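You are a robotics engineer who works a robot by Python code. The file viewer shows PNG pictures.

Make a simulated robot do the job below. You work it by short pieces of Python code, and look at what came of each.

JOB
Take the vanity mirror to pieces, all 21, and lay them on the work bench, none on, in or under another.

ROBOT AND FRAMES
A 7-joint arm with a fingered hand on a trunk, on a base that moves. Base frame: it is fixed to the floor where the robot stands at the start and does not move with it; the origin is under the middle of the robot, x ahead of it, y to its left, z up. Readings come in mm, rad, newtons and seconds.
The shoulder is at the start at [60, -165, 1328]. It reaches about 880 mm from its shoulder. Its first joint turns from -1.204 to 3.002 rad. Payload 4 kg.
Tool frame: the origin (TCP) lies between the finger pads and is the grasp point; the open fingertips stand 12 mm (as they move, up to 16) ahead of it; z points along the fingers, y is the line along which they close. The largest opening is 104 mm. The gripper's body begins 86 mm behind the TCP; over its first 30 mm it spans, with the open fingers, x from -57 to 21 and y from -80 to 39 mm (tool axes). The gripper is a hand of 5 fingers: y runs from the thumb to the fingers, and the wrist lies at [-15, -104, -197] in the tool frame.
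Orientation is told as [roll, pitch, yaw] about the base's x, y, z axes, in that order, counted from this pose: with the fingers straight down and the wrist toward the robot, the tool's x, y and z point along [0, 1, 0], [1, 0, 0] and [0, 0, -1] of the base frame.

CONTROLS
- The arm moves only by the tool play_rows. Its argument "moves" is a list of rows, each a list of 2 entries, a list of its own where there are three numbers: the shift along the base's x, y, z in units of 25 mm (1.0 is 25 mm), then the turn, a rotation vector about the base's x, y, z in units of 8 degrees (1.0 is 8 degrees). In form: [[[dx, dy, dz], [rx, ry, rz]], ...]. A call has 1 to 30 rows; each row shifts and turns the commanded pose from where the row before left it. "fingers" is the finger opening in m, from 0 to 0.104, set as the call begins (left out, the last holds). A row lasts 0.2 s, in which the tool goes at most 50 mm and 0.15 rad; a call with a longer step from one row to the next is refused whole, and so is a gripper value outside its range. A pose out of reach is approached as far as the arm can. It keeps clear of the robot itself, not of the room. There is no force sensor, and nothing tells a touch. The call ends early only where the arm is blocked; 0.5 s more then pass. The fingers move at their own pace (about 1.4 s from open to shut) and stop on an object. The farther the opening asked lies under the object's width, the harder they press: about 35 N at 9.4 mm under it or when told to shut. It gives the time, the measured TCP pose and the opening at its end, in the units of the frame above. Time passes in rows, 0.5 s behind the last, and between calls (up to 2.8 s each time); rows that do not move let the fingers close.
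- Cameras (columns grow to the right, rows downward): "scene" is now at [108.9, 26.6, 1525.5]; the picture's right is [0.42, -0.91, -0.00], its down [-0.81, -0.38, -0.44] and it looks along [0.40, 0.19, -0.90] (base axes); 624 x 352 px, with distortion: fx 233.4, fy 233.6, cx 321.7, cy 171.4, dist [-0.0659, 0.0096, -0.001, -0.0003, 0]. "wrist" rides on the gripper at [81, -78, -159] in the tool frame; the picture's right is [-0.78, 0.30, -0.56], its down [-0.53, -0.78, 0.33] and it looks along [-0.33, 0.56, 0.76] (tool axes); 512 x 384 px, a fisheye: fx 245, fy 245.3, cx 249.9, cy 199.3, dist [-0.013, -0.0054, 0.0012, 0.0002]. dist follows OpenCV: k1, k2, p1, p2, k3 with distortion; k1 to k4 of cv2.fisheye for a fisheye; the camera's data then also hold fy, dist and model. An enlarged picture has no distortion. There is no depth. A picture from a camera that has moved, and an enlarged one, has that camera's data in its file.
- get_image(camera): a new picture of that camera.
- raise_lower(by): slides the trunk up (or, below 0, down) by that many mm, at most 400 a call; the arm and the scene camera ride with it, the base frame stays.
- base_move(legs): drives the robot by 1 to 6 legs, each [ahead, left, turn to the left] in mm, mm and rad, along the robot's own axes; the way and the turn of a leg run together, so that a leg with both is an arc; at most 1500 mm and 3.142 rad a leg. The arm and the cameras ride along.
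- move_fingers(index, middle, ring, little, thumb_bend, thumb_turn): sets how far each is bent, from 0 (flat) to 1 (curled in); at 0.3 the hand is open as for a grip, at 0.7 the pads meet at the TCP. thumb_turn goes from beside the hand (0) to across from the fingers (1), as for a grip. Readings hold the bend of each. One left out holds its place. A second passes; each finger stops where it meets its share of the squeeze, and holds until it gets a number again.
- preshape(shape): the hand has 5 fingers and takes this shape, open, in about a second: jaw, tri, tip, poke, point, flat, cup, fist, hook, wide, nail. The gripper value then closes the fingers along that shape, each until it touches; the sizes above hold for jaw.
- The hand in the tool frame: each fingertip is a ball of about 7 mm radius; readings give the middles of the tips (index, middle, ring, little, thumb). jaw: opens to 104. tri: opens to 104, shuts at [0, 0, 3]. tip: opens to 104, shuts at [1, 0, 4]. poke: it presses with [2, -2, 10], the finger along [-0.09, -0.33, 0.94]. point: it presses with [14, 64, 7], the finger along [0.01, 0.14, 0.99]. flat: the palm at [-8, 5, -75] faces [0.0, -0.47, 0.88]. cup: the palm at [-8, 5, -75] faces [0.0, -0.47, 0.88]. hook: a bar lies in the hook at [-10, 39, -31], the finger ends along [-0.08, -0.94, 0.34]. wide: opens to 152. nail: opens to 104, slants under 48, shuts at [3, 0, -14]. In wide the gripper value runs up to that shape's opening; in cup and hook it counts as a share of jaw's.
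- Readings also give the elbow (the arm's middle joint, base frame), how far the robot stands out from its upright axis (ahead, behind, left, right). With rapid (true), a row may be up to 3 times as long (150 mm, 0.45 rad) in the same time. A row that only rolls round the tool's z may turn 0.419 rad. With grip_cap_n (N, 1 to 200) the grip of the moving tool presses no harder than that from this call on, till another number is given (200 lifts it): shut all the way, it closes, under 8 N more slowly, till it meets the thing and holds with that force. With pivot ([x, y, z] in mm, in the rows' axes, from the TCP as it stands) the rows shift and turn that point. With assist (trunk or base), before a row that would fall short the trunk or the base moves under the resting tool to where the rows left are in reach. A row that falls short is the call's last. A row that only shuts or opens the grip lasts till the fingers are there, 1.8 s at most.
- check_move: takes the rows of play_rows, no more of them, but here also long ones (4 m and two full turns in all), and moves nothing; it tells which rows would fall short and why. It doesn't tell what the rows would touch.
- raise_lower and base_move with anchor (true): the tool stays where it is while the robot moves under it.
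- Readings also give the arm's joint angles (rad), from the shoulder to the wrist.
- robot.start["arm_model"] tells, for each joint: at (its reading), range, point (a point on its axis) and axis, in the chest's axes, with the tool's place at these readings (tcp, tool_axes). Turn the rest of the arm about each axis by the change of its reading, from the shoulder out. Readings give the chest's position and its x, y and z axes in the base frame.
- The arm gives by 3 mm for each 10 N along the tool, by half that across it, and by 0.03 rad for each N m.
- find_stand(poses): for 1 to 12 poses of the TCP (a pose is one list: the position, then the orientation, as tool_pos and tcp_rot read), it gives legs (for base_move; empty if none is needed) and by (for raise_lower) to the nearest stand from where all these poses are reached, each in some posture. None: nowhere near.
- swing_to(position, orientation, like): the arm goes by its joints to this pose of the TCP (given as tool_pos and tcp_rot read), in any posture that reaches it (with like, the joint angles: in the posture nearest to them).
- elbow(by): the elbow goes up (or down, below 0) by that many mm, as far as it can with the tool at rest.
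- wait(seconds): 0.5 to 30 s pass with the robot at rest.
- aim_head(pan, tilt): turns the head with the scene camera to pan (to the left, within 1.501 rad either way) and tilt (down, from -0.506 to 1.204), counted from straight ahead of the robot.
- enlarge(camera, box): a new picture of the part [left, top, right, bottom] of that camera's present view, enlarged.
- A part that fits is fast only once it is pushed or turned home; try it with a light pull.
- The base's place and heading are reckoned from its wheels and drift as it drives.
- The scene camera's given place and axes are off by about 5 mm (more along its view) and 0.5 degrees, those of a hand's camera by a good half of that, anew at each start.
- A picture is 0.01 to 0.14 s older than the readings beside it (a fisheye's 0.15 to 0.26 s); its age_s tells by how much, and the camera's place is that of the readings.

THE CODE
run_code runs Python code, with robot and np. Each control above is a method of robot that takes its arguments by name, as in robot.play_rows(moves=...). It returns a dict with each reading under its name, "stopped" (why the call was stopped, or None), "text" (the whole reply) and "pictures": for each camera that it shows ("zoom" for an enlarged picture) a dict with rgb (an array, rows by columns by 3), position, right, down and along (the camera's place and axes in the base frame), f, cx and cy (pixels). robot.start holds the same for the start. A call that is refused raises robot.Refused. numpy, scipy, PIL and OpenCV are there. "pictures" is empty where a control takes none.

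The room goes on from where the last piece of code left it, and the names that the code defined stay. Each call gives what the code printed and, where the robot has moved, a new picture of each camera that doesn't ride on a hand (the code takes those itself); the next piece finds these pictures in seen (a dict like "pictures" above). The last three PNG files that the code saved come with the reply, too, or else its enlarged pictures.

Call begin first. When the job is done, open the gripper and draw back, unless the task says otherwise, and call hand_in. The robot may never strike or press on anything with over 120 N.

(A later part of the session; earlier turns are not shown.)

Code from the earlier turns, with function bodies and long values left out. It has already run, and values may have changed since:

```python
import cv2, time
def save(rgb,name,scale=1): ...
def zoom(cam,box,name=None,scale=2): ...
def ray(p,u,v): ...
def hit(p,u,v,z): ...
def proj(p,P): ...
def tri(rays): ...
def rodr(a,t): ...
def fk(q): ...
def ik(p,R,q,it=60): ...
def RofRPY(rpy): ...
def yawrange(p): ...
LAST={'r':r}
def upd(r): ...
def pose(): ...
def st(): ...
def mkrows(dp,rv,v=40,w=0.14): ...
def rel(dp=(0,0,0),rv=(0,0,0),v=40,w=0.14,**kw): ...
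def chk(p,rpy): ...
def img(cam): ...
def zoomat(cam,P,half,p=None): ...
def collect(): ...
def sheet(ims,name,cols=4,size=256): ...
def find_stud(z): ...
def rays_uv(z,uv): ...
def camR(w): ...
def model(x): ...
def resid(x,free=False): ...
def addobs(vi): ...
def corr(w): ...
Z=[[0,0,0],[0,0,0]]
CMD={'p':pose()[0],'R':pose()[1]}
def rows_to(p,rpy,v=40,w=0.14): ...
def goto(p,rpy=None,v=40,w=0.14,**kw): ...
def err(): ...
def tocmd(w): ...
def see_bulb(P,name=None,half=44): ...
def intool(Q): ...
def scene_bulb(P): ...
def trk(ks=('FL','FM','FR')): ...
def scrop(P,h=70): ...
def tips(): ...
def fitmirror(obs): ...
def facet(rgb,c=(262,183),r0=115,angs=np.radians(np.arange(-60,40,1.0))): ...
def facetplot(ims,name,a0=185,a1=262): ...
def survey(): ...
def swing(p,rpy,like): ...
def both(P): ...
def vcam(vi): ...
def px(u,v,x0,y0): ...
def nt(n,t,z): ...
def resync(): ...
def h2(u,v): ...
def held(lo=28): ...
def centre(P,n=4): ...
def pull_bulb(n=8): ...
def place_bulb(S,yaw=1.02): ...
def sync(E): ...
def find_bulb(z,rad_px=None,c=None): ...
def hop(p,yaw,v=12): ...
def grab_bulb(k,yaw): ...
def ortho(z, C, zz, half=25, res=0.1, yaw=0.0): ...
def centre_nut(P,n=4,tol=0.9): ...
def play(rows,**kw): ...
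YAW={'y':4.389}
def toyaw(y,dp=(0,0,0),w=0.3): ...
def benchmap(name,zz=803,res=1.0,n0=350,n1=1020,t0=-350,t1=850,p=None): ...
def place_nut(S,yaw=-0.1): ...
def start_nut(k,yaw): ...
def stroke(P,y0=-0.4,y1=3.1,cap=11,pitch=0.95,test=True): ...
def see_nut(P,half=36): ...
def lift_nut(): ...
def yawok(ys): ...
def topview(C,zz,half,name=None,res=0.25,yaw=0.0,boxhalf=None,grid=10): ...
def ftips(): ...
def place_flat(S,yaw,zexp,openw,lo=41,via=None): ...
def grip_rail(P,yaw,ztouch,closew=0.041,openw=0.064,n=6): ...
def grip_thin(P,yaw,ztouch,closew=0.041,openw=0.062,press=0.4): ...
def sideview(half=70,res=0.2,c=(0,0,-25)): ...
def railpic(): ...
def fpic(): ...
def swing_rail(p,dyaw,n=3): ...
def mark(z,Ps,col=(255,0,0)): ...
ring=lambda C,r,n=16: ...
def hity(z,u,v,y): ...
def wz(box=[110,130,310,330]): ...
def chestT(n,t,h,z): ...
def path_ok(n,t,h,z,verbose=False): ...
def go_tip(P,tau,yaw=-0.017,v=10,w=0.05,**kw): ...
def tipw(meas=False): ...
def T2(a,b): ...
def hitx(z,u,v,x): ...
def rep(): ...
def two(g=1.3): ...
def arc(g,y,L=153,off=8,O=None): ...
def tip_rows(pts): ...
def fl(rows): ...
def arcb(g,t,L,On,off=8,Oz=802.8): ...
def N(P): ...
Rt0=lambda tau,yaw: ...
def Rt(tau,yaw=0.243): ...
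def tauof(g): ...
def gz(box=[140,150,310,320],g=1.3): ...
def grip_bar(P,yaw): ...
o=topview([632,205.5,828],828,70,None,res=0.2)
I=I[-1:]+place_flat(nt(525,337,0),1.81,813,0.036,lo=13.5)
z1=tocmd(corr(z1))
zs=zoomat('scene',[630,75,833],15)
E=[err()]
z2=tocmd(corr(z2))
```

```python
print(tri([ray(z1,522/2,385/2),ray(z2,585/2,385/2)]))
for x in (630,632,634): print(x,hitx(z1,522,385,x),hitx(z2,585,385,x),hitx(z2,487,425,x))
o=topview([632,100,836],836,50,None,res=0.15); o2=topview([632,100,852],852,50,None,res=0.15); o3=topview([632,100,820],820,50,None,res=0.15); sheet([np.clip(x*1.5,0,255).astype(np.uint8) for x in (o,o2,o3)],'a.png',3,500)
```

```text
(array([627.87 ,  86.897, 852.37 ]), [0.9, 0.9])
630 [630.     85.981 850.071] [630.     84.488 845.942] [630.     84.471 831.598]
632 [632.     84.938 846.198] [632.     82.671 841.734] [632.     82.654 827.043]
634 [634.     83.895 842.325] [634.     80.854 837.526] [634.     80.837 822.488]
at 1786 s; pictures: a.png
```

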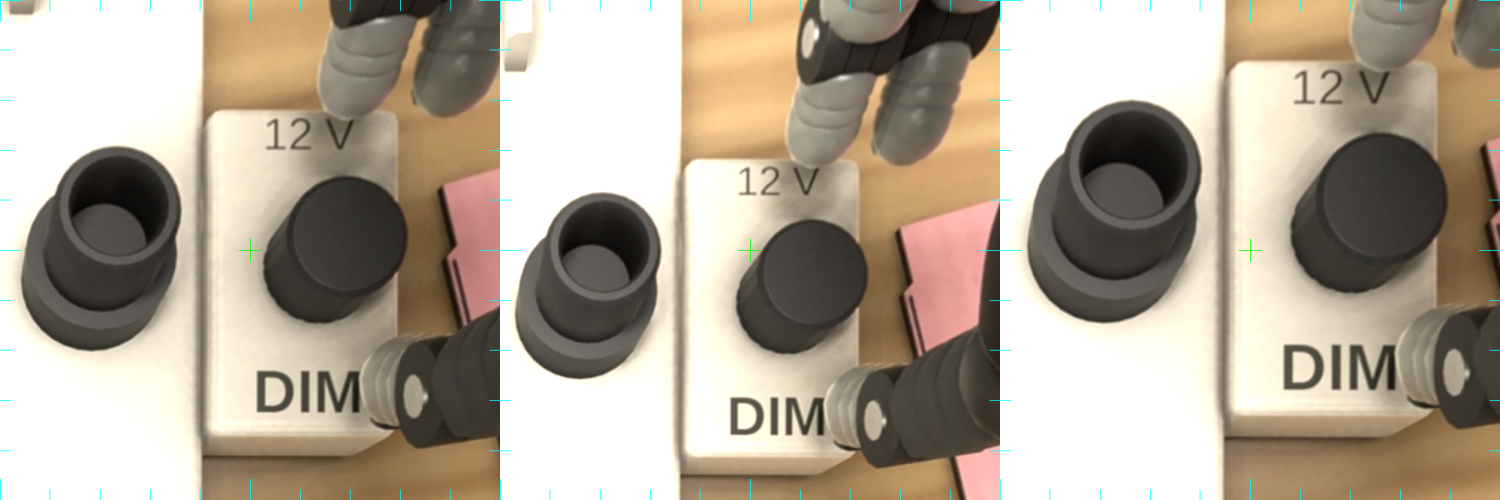

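```python
def gz(box=[165,175,305,315],g=1.4): return np.clip(zoom('wrist',box)['rgb']*g,0,255).astype(np.uint8)
goto([632.7,82.6,848],[0,0,0],v=3); E=[err()]; goto([632.7,82.6,837.5],v=3); E.append(err()); print(E); b=np.mean(E,0)[2]; I=[gz()]
play([Z]*5,fingers=0.015,grip_cap_n=18); print(ftips(),err()); I.append(gz())
for d in (2,2,3,4):
    rel([0,0,d],v=1); e=err(); print(CMD['p'][2],ftips(),e); I.append(gz())
    if e[2]-b<-4.5 or ftips()[0]<15.5: break
sheet(I,'a.png',3,420)
zs=zoomat('scene',[630,100,825],25); save(np.clip(zs['rgb']*1.3,0,255).astype(np.uint8),'c.png',2)
```

```text
[array([ 0.1  , -1.3  ,  0.   ,  0.024,  6.   , -8.   ]), array([-0.1  ,  1.   ,  0.   ,  1.024,  5.996, -8.003])]
(18.2, [9.0, 14.2, 4.2], [-8.7, 15.3, 3.5], [-24.6, -5.7, -65.5], [1.3, -16.8, 3.3]) [ 0.     1.2   -0.1    1.024  5.996 -8.003]
839.5 (18.1, [9.0, 14.2, 4.2], [-8.7, 15.3, 3.5], [-25.3, -5.0, -66.3], [0.0, -16.7, 2.7]) [ 0.     1.4   -1.7    0.027  6.    -9.   ]
841.5 (16.0, [9.4, 15.0, 3.8], [-8.3, 16.2, 4.1], [-25.3, -5.0, -66.3], [0.5, -17.0, 3.4]) [-0.4    1.9   -1.4    1.024  5.996 -8.003]
844.5 (17.2, [9.2, 12.9, 3.6], [-9.0, 14.2, 3.0], [-24.4, -4.3, -64.6], [0.6, -16.8, 2.8]) [ 1.8    0.6   -0.3    0.024  6.    -8.   ]
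848.5 (15.9, [9.1, 13.7, 4.2], [-7.7, 14.9, 4.1], [-24.8, -5.9, -60.4], [0.2, -15.1, 1.4]) [ 1.1    0.7    0.5    1.024  5.996 -8.003]
at 1795 s; pictures: scene, a.png, c.png
```

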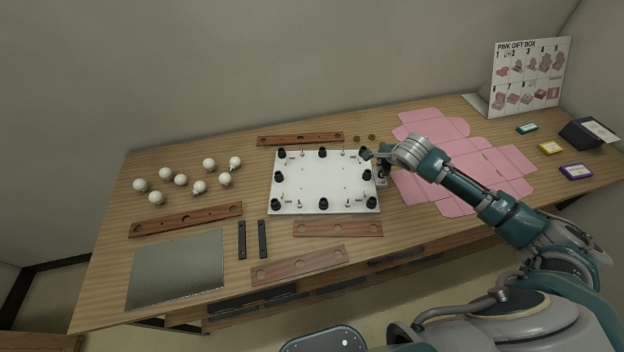

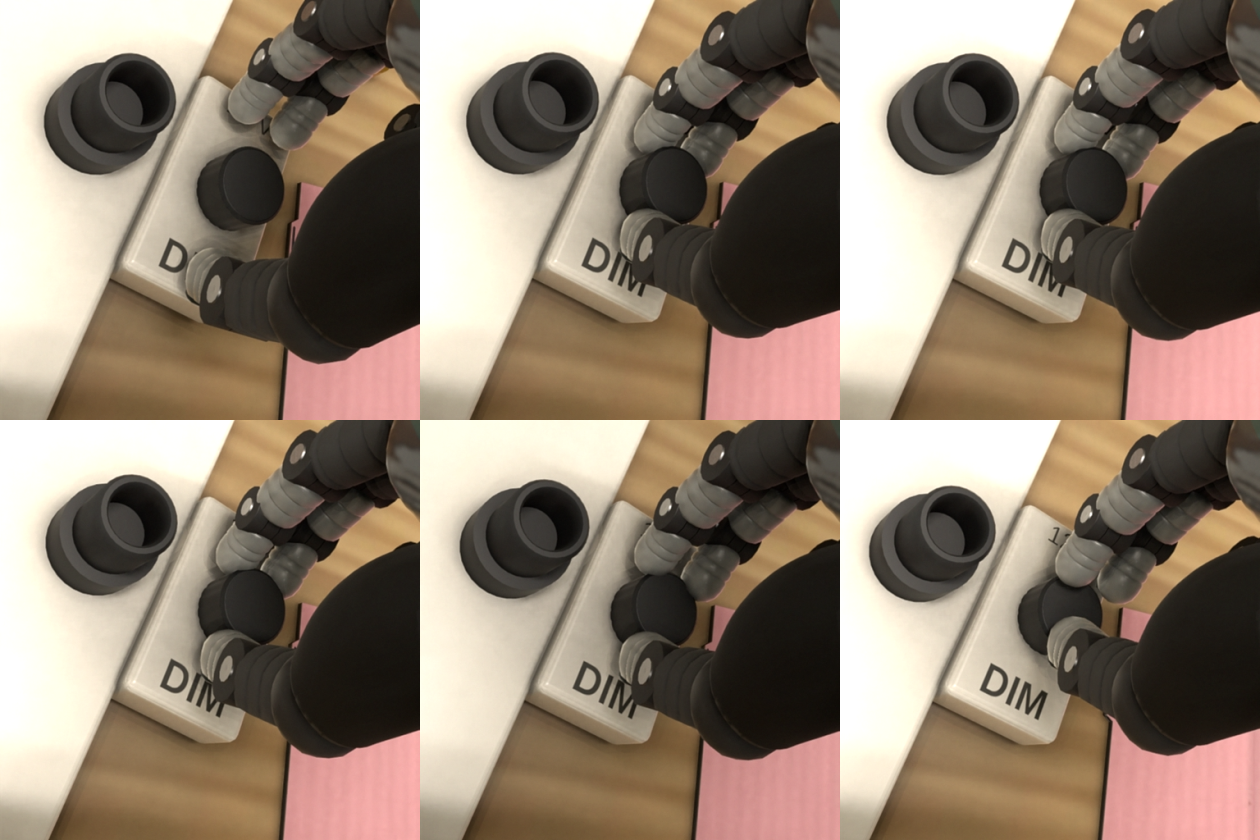

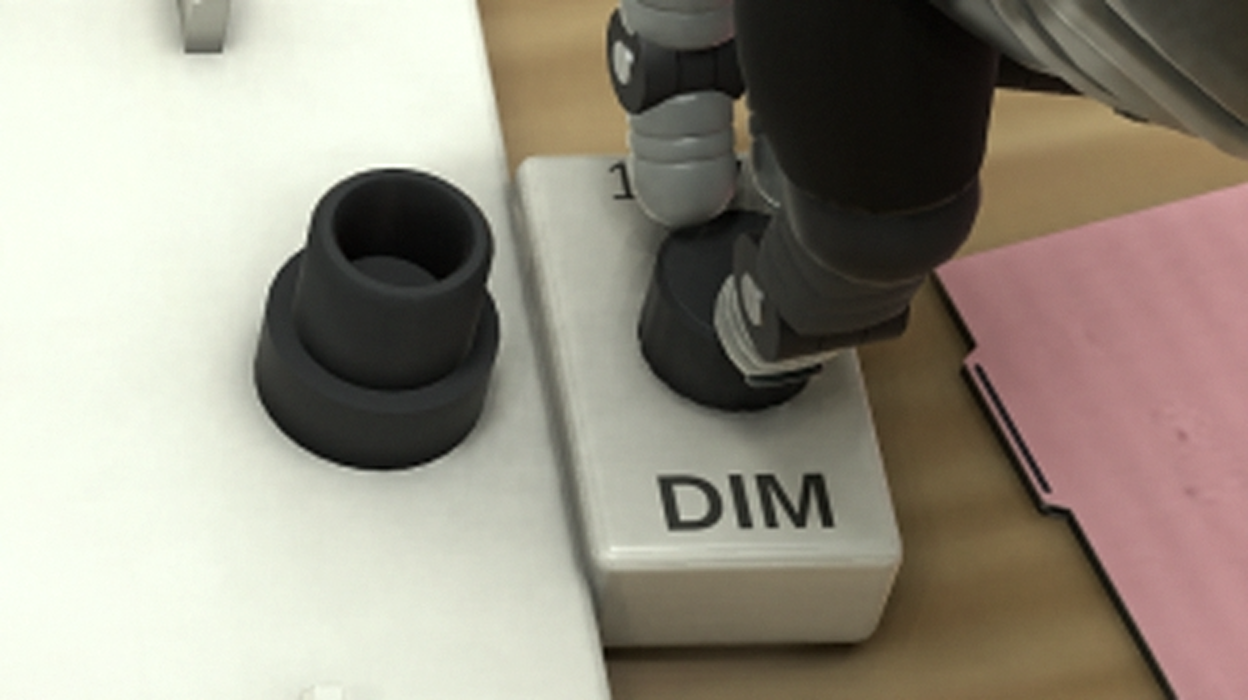

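```python
play([Z]*3,fingers=0.036); goto([633.2,82.0,840],v=3); E=[err()]; goto([633.2,82.0,837],v=2); E.append(err()); b=np.mean(E,0)[2]
for i in range(6):
    rel([0,0,-1.0]); e=err(); print(CMD['p'][2],e)
    if e[2]-b>1.9: break
zc=CMD['p'][2]+max(e[2]-b,0); goto([633.2,82.0,zc+0.3]); print('zc',zc); I=[gz()]
play([Z]*5,fingers=0.0,grip_cap_n=35); print(ftips(),err()); I.append(gz())
for d in (1.5,1.5,2,2):
    rel([0,0,d],v=1); e=err(); print(CMD['p'][2],ftips(),e); I.append(gz())
    if e[2]-b<-5.5 or ftips()[0]<12: break
sheet(I,'a.png',3,420)
zs=zoomat('scene',[630,100,825],25); save(np.clip(zs['rgb']*1.3,0,255).astype(np.uint8),'c.png',2)
```

```text
836.0 [ 0.1   -0.3    1.2    1.024  5.996 -8.003]
835.0 [-0.7    0.6    1.5    0.024  6.    -8.   ]
834.0 [-0.3    0.3    2.2    0.016  4.    -8.   ]
833.0 [ 0.9   -0.9    3.1    2.018  3.991 -9.004]
zc 835.0999999999999
(11.1, [8.3, 11.7, 3.0], [-9.9, 14.8, 3.4], [-24.8, -6.7, -63.6], [-1.1, -15.4, 1.4]) [-1.1    3.7    0.6    0.004  3.    -3.   ]
836.8999999999999 (11.8, [4.6, 11.7, 4.4], [-10.1, 14.6, 3.6], [-25.8, -3.6, -66.2], [0.2, -14.7, 2.2]) [-0.8    4.1   -0.8    7.     7.    -0.024]
at 1803 s; pictures: scene, a.png, c.png
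```

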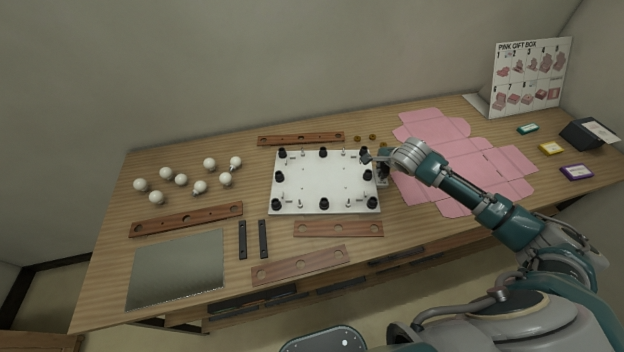

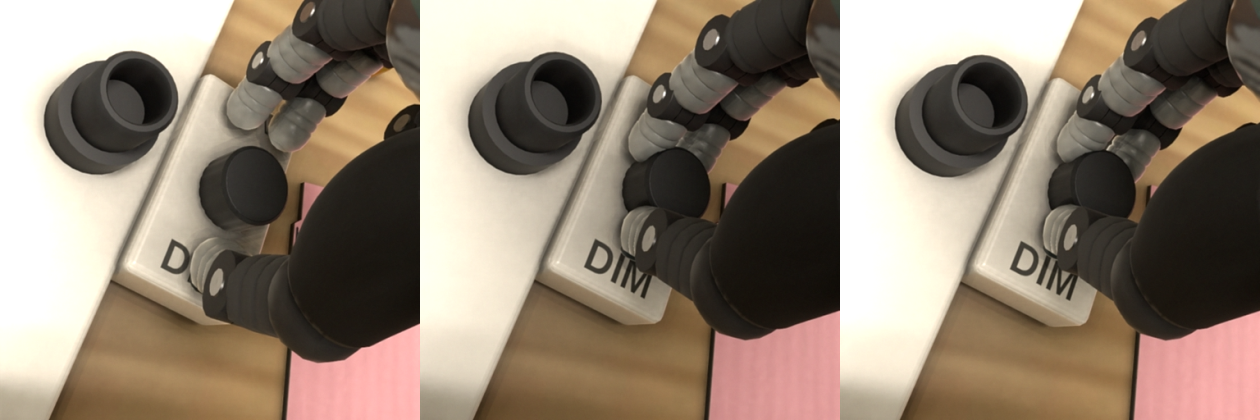

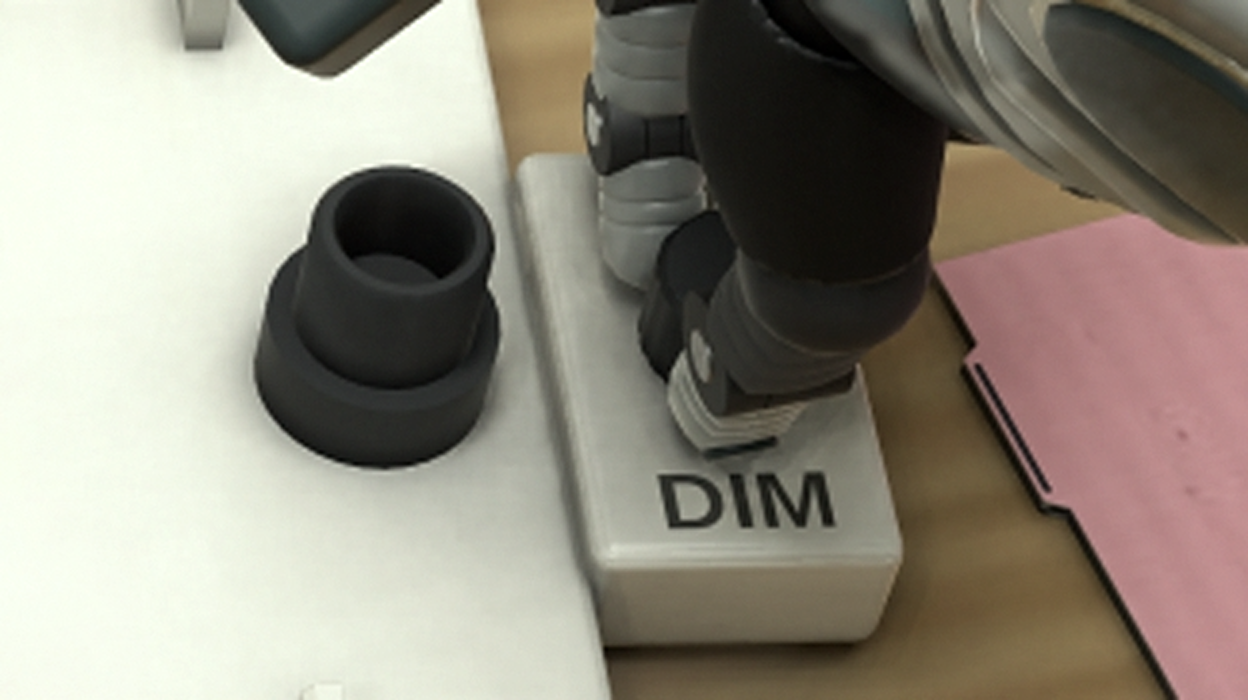

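```python
I=[]; S_=[]
for d in (2,2,2):
    rel([0,-0.5,d],v=1); e=err(); print(CMD['p'][2],ftips(),e); I.append(gz()); S_.append(zoomat('scene',[630,100,825],25)['rgb'])
    if e[2]-b<-6 or ftips()[0]<7: break
sheet(I,'a.png',3,420); sheet(S_,'c.png',2,624)
```

```text
838.8999999999997 (11.8, [4.6, 11.7, 4.4], [-11.5, 14.5, 4.4], [-25.8, -3.6, -66.2], [2.2, -14.6, 2.5]) [-1.4    2.4   -2.7    4.01   9.996 -2.02 ]
840.8999999999996 (11.8, [4.6, 11.7, 4.4], [-11.5, 14.5, 4.4], [-25.8, -3.6, -66.2], [0.8, -15.3, 1.5]) [-1.8    4.     0.6    8.015  5.98  -5.024]
842.8999999999995 (11.5, [3.3, 10.9, 3.8], [-9.6, 15.2, 5.1], [-25.8, -3.6, -66.2], [-4.1, -15.7, 1.7]) [-1.1    3.7    1.5    8.017  6.98  -5.028]
at 1807 s; pictures: scene, a.png, c.png
```

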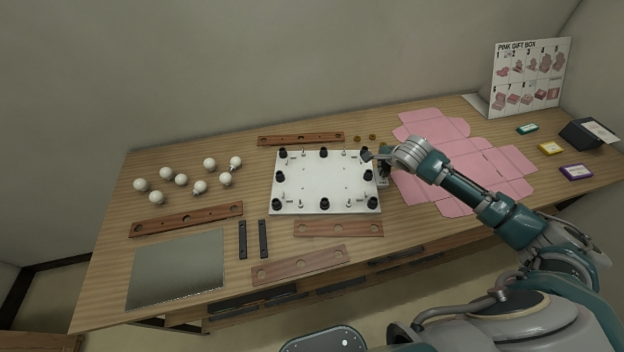

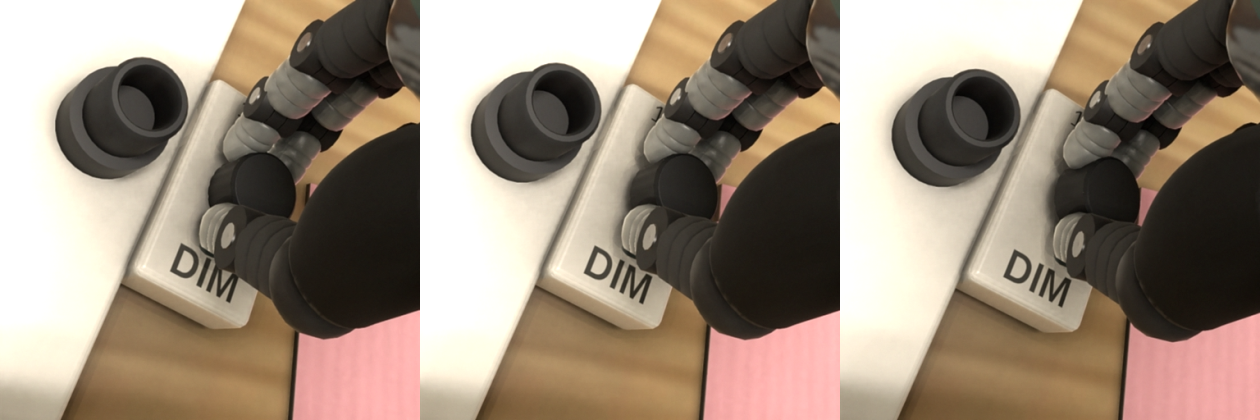

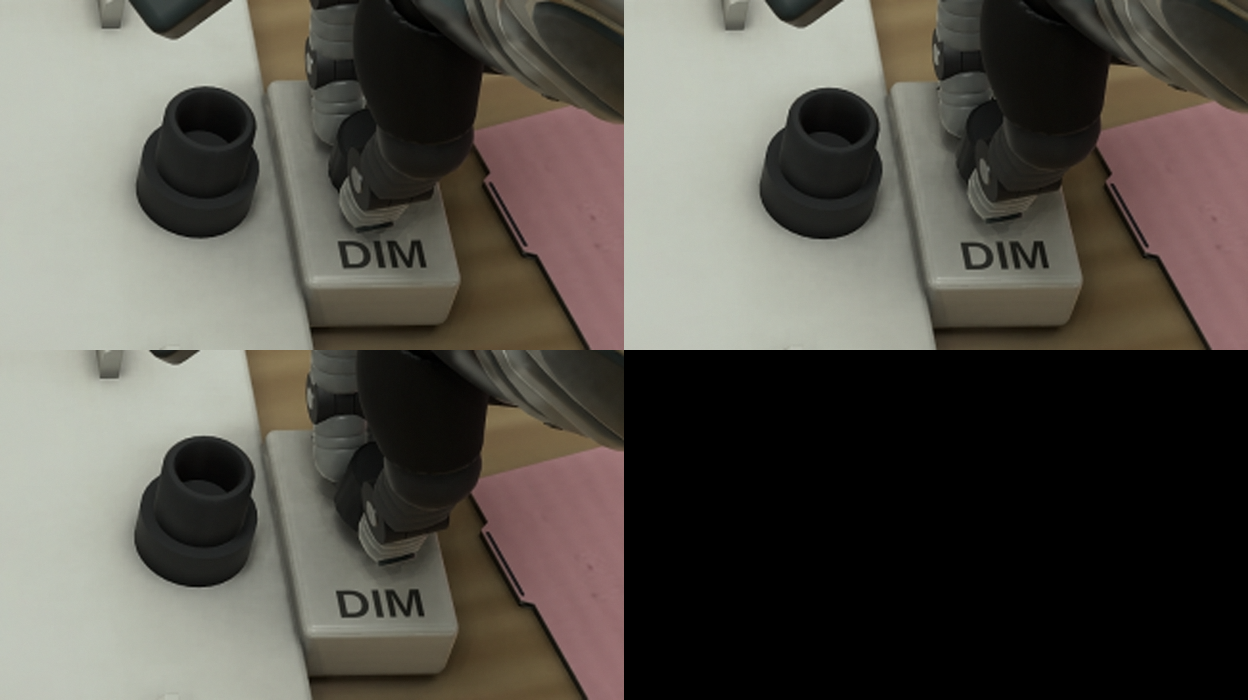

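```python
I=[]
play([Z]*3,fingers=0.014,grip_cap_n=14); print(ftips(),err()); I.append(gz())
for d in (3,4,5):
    rel([0,0,d],v=1.5); e=err(); print(CMD['p'][2],ftips(),e); I.append(gz())
sheet(I,'a.png',2,520)
zs=zoomat('scene',[630,100,835],25); save(np.clip(zs['rgb']*1.3,0,255).astype(np.uint8),'c.png',2)
```

```text
(15.0, [8.0, 12.8, 3.2], [-10.0, 16.1, 5.0], [-23.9, -5.9, -59.0], [1.1, -17.5, 3.1]) [-0.2   -0.4    0.7    2.031  6.991 -9.007]
845.8999999999995 (15.8, [8.0, 12.8, 3.2], [-8.7, 15.8, 4.7], [-25.3, -4.3, -64.5], [0.3, -17.0, 2.7]) [ 0.9   -0.8    1.2    0.031  7.    -9.   ]
849.8999999999996 (16.0, [7.8, 13.3, 3.7], [-7.7, 17.3, 5.5], [-25.3, -4.9, -63.1], [0.3, -17.0, 2.7]) [ 0.1   -1.     3.     2.024  6.993 -7.007]
854.8999999999996 (16.0, [8.4, 12.7, 3.3], [-7.6, 16.5, 5.0], [-24.7, -4.3, -64.7], [0.2, -15.8, 2.2]) [-0.3   -0.8    0.9    0.021  6.    -7.   ]
at 1811 s; pictures: scene, a.png, c.png
```

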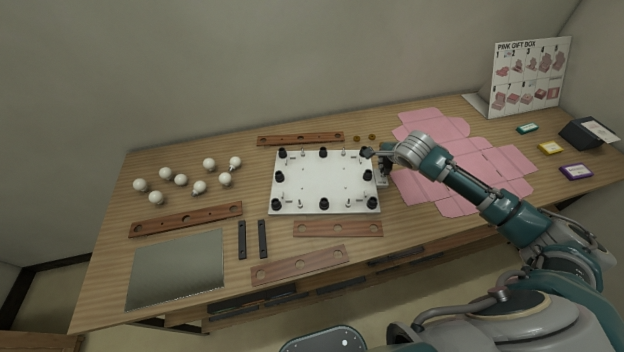

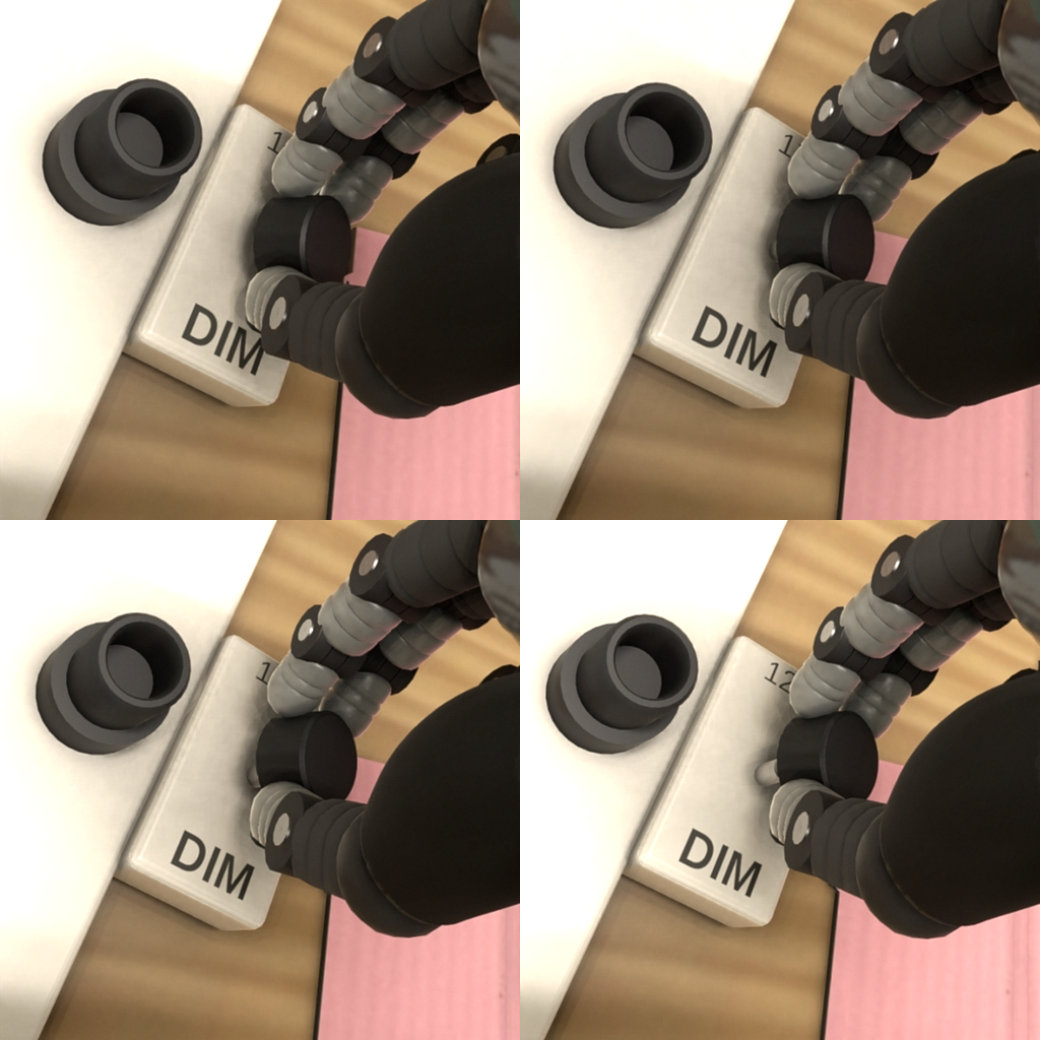

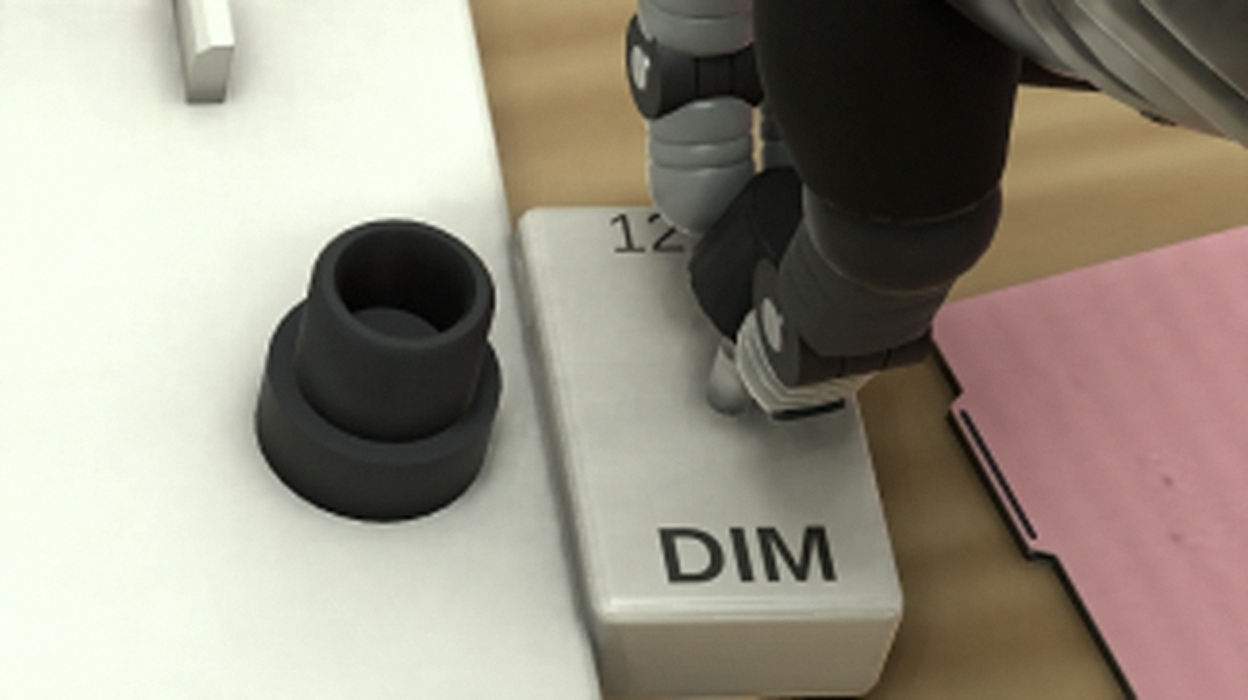

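```python
I=[]
rel([0,0,6],v=2); S=nt(500,-68,0); print(S)
goto([S[0]+40,S[1]+8,860],[0,0,0],v=8); print(ftips()[0]); goto([S[0],S[1],840],[-0.30,0,0],v=6,w=0.04); E=[err()]; I.append(gz()); print(st())
goto([S[0],S[1],825],v=4); E.append(err()); sync(E); goto([S[0],S[1],820],[-0.30,0,0],v=3); I.append(gz())
for i in range(9):
    rel([0,0,-1.3]); e=err(); print(CMD['p'][2],e,ftips()[0])
    if e[2]>2.2 and CMD['p'][2]<817: break
I.append(gz()); rel([0,0,max(e[2]-0.8,0)]); play([Z]*4,fingers=0.036); I.append(gz()); rel([0,0,30],v=5); I.append(gz())
sheet(I,'a.png',3,420)
```

```text
[502.087  50.32    0.   ]
16.5
t 1817.0 pos [502.2, 50.7, 840.9] rot [-0.299, 0.006, -0.009] open 16.5 q [-0.051, 1.176, -0.463, 2.264, 0.234, -1.407, 1.061] elb [226.8, -172.0, 1082.9] chest [46.3, 270.7, 1221.4]
None
818.7 [-0.187  0.18   1.2   -6.999 -1.003  0.996] 15.6
817.4000000000001 [-0.687 -0.62   0.4   -6.999 -1.003  0.996] 17.1
816.1000000000001 [-0.187  0.48   0.4   -6.999 -1.003  0.996] 15.0
814.8000000000002 [-0.187 -0.02  -0.3   -6.999 -1.003  0.996] 15.2
813.5000000000002 [-0.287 -0.52   0.2   -6.998 -3.003  0.989] 15.8
812.2000000000003 [ 0.213 -0.52   1.5   -5.006 -5.995 -2.015] 15.4
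810.9000000000003 [ 0.613 -0.92   2.1   -4.    -7.    -0.014] 15.1
809.6000000000004 [ 2.513  0.18   2.6   -2.    -9.    -0.009] 16.2
at 1830 s; pictures: scene, a.png
```

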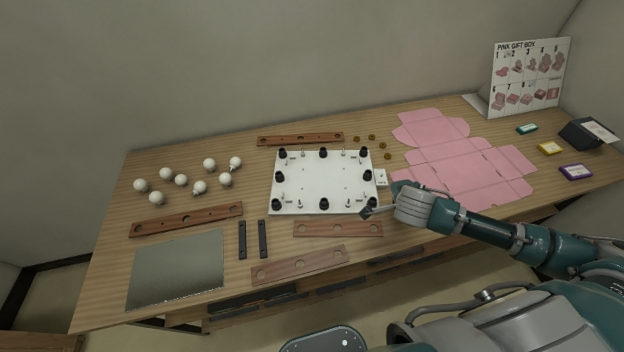

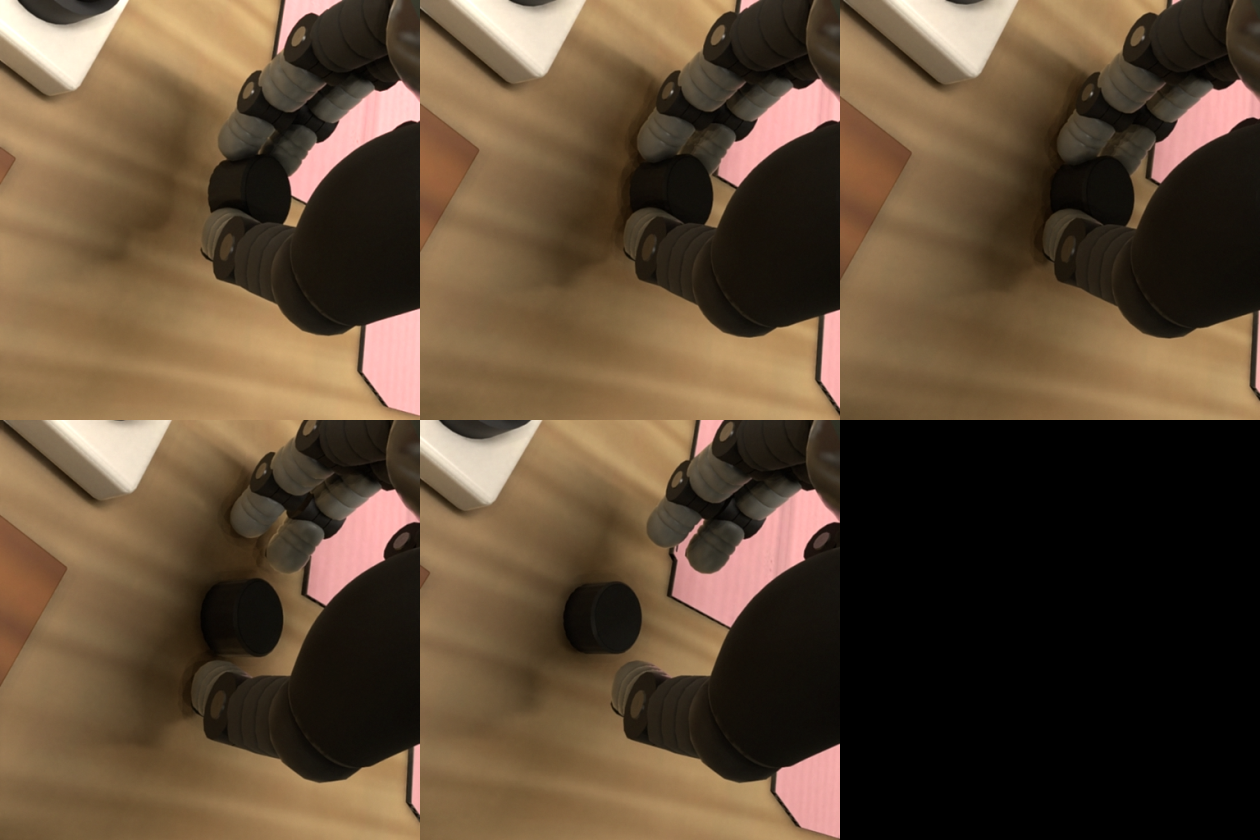

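```python
goto([495,40,930],[0,0,0],v=15); upd(robot.preshape(shape='jaw')); play([Z]*3,fingers=0.104,grip_cap_n=200)
print(chk([440,-170,1050],[0,0,-0.3])[:120])
goto([440,-170,1050],[0,0,-0.3],v=20); print(st())
upd(robot.aim_head(pan=-0.1,tilt=0.9)); s0=img('scene'); zA=zoomat('scene',nt(770,560,820),75)
upd(robot.wait(seconds=10))
benchmap('a.png')
zB=zoomat('scene',nt(770,560,820),75); save(np.clip(zB['rgb']*1.2,0,255).astype(np.uint8),'b.png',2)
print(np.abs(cv2.GaussianBlur(zA['rgb'],(0,0),2).astype(int)-cv2.GaussianBlur(zB['rgb'],(0,0),2)).max())
z=zoomat('scene',nt(690,50,810),95); save(np.clip(z['rgb']*1.2,0,255).astype(np.uint8),'c.png',2)
```

```text
every row is in reach
fingertips at the last pose, as now bent (base frame): [[497.0, -182.0, 1047.0], [493.0, -198.0, 1
t 1836.6 pos [439.0, -169.4, 1050.3] rot [-0.005, -0.005, -0.299] open 101.7 q [0.215, 2.571, -1.14, 2.189, 0.604, -0.007, 1.787] elb [137.5, -78.7, 1493.0] chest [44.8, 270.9, 1221.8]
None
3
at 1848 s; pictures: scene, a.png, b.png, c.png
```

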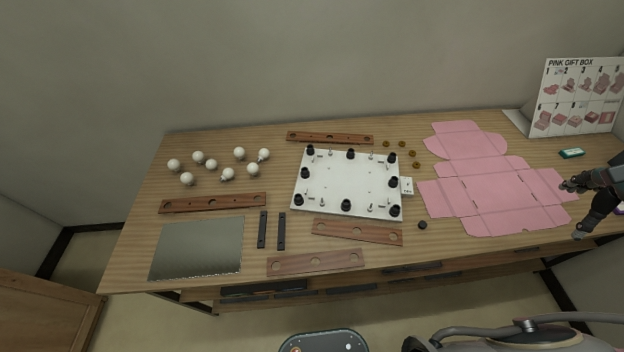

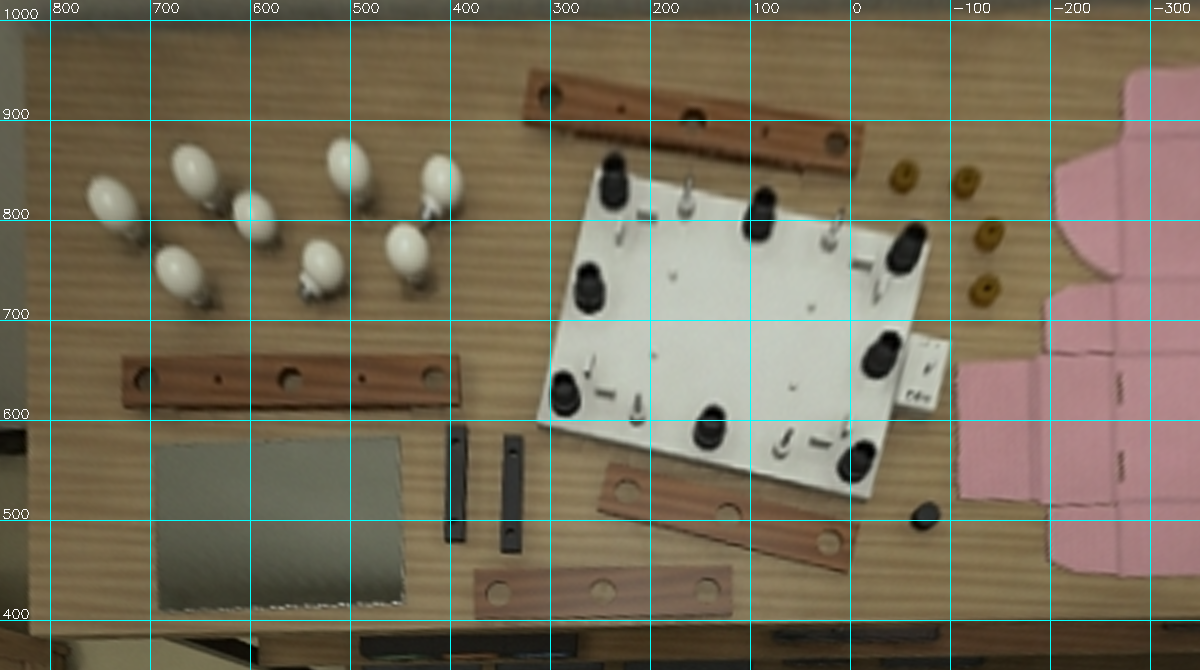

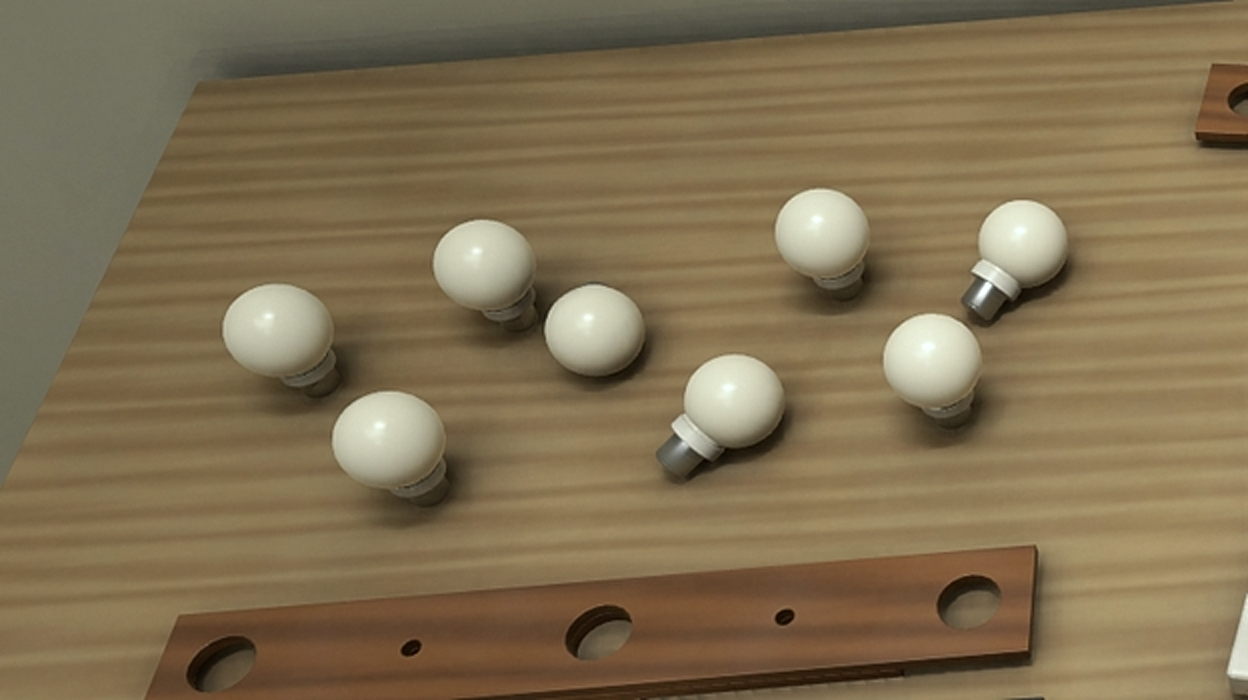

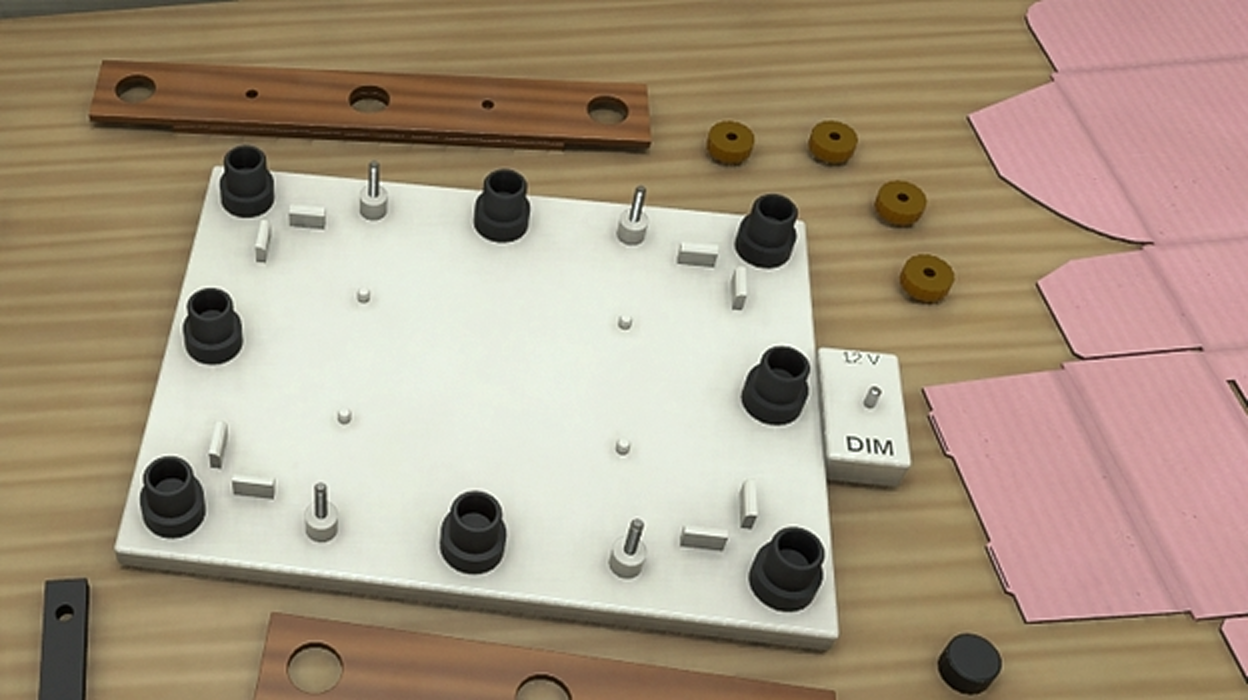

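```python
goto([500,20,990],[0,0,-0.1],v=20); print(st())
goto([540,300,1020],[0,0,0.2],v=25); print(st())
r=upd(robot.base_move(legs=[[0,260,0]])); resync(); print(r['robot x, y, heading'],st())
P=nt(800,490,1020); print(chk(P,[0,0,0.235])[:200])
goto(P,[0,0,0.235],v=20); print(st())
o=topview(nt(800,590,822),822,120,None,res=0.25,yaw=0.235); save(np.clip(o*1.2,0,255).astype(np.uint8),'a.png'); print(N(LAST['z']['position']))
```

```text
t 1850.4 pos [501.4, 20.7, 988.3] rot [-0.006, -0.002, -0.101] open 101.7 q [-0.054, 2.224, -0.497, 2.4, 0.667, -0.614, 1.799] elb [232.9, -129.8, 1419.0] chest [46.2, 271.0, 1222.4]
None
t 1853.2 pos [540.1, 300.1, 1017.6] rot [-0.009, 0.0, 0.2] open 101.7 q [-0.899, 2.501, 0.77, 2.231, 1.044, -0.997, 1.777] elb [408.9, -1.0, 1385.4] chest [46.3, 273.0, 1222.1]
None
t 1855.5 pos [477.9, 550.3, 1015.9] rot [-0.007, -0.002, 0.206] open 101.7 q [-0.899, 2.503, 0.77, 2.231, 1.042, -0.995, 1.777] elb [349.5, 249.0, 1386.1] chest [-14.8, 521.6, 1222.5]
[-15.3, 522.2, 0.243] None
would fall short: row 3, 4, 5, 6 (row 3: joint 1, 2 at its end (1 is at the shoulder); short by 7.0 mm and 0.0 rad; another posture of the arm reaches the last pose; with assist the robot looks for a 
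time_s: 1857.1
tool_pos: [567.1, 601.7, 1019.8]
tcp_rot: [-0.007, -0.002, 0.223]
opening: 101.7
shape: jaw
bend: [0.31, 0.3, 0.3, 0.3, 0.3, 0.97]
fingertips: [[6.2, 57.9, 2.1], [-11.2, 58.7, 4.1], [-27.1, 60.5, -0.3], [-43.4, 56.5, -18.2], [-0.3, -58.5, 1.9]]
joint angles: [-1.159, 2.56, 1.031, 1.855, 1.127, -1.031, 1.471]
elbow: [386.2, 275.2, 1328.3]
out of reach, approached as far as the arm ca [-96.779 -61.145  -0.2    -6.363  -3.537 -12.007]
Traceback (most recent call last):
  File "code186", line 5, in <module>
    goto(P,[0,0,0.235],v=20); print(st())
    ~~~~^^^^^^^^^^^^^^^^^^^^
  File "code15", line 17, in goto
    def goto(p,rpy=None,v=40,w=0.14,**kw): return play(rows_to(p,rpy,v,w),**kw)
                                                  ~~~~^^^^^^^^^^^^^^^^^^^^^^^^^
  File "code79", line 11, in play
    print(r['text'][:400],e); resync(); raise RuntimeError('stopped or short')
                                        ^^^^^^^^^^^^^^^^^^^^^^^^^^^^^^^^^^^^^^
RuntimeError: stopped or short
at 1857 s; pictures: scene
```

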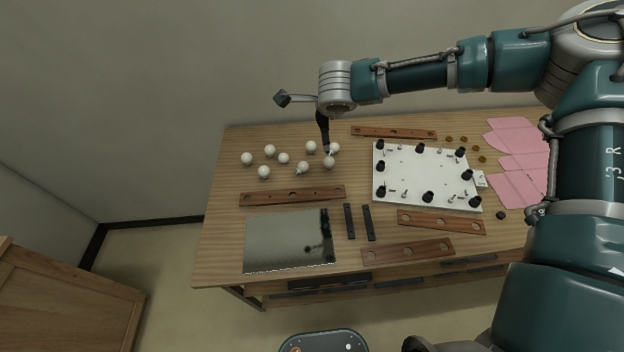

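```python
upd(robot.elbow(by=-180)); resync(); print(st())
P=nt(800,490,1030); t_=chk(P,[0,0,0.235]); print(t_[:160])
if not t_.startswith('every'):
    goto(nt(620,450,1080),[0,0,0.235],v=20) if chk(nt(620,450,1080),[0,0,0.235]).startswith('every') else None
    swing(nt(640,450,1060),[0,0,0.235],[0.7,0.8,-0.6,1.8,0.7,-1.5,0.6]); print(st()); t_=chk(P,[0,0,0.235]); print(t_[:160])
if t_.startswith('every'):
    goto(P,[0,0,0.235],v=20); print(st())
o=topview(nt(800,590,822),822,120,None,res=0.25,yaw=0.235); save(np.clip(o*1.2,0,255).astype(np.uint8),'a.png'); print(N(LAST['z']['position']))
```

```text
t 1857.5 pos [566.4, 602.1, 1019.2] rot [-0.007, -0.002, 0.223] open 101.7 q [-1.161, 2.56, 1.03, 1.855, 1.127, -1.031, 1.473] elb [385.9, 279.7, 1330.3] chest [-14.7, 523.0, 1221.5]
None
would fall short: row 1, 2, 3 (row 1: joint 1, 2 at its end (1 is at the shoulder); short by 37.0 mm and 0.0 rad; another posture of the arm reaches the last po
t 1863.6 pos [517.6, 587.6, 1060.5] rot [-0.003, -0.002, 0.236] open 101.7 q [1.075, 0.564, -0.846, 2.04, 0.71, -1.852, 0.997] elb [376.9, 280.5, 1090.3] chest [-16.3, 521.0, 1221.1]
None
every row is in reach
fingertips at the last pose, as now bent (base frame): [[719.0, 682.0, 1027.0], [724.0, 666.0, 1026.0], [729.0, 650.0, 1030.0], [730.0, 63
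t 1865.8 pos [664.5, 664.0, 1029.9] rot [-0.003, 0.003, 0.236] open 101.7 q [1.203, 0.293, -0.918, 1.339, 0.599, -1.513, 0.747] elb [402.3, 374.0, 1113.4] chest [-14.3, 523.7, 1221.1]
None
[ 719.3  571.4 1194.7]
at 1866 s; pictures: scene, a.png
```

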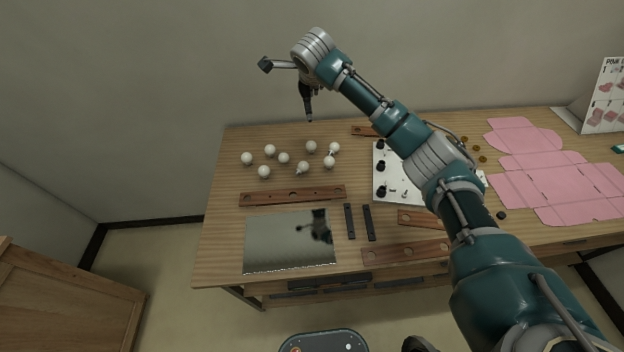

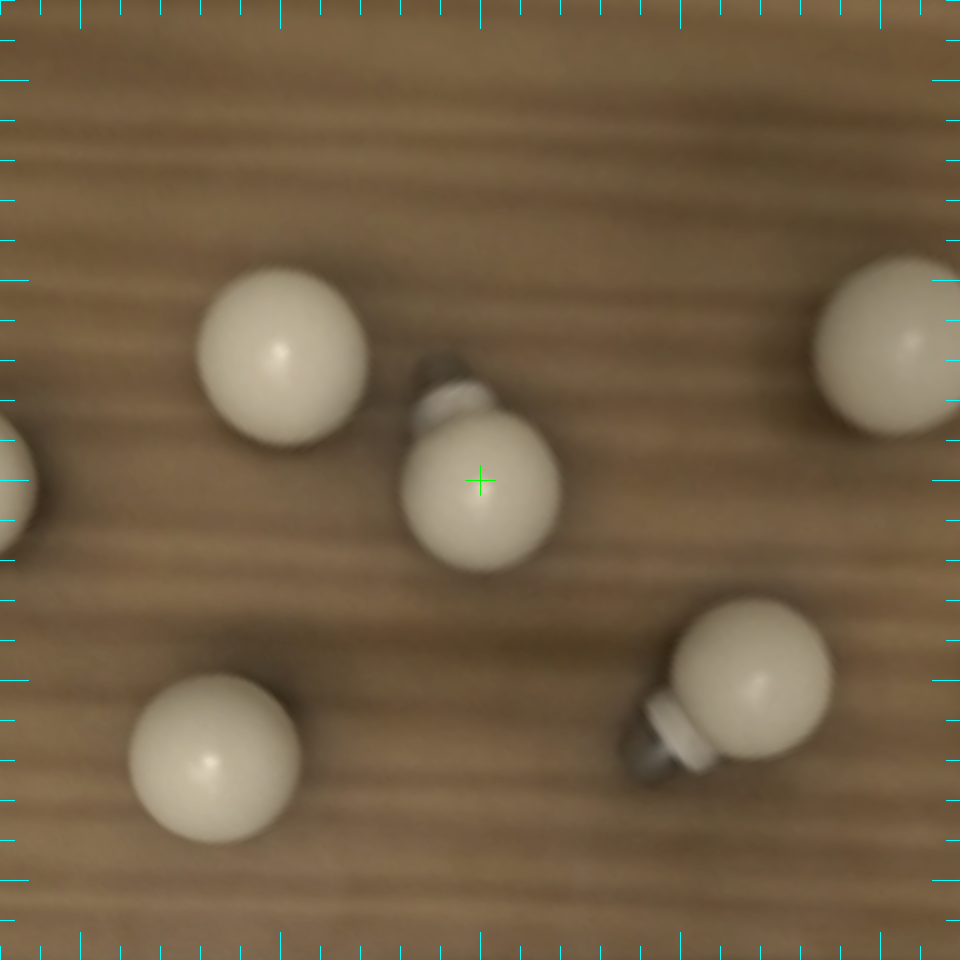

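```python
goto(nt(620,300,1080),[0,0,0.235],v=25); r=upd(robot.base_move(legs=[[-200,-150,0]])); resync(); print(st(),LAST['r']['opening'])
P=nt(330,-30,1060); t_=chk(P,[0,0,0.2]); print(t_[:100])
if t_.startswith('every'): goto(P,[0,0,0.2],v=20)
upd(robot.aim_head(pan=0.0,tilt=0.72)); upd(robot.wait(seconds=3))
z=zoomat('scene',nt(620,330,805),150); save(np.clip(z['rgb']*1.2,0,255).astype(np.uint8),'a.png',2); print(st())
```

```text
t 1870.9 pos [370.8, 246.1, 1078.9] rot [-0.001, 0.002, 0.245] open 101.7 q [0.929, 0.972, -0.585, 2.126, 0.953, -1.691, 0.787] elb [154.3, -43.2, 1115.3] chest [-177.6, 323.4, 1221.4]
None 101.7
every row is in reach
fingertips at the last pose, as now bent (base frame): [[384.0, 64.0, 1058.0],
t 1877.6 pos [325.8, 46.4, 1060.7] rot [0.002, -0.005, 0.202] open 101.7 q [0.562, 1.957, -0.668, 2.152, 1.47, -0.752, 0.557] elb [-47.6, -140.4, 1328.4] chest [-178.6, 321.7, 1222.3]
None
at 1878 s; pictures: scene, a.png
```

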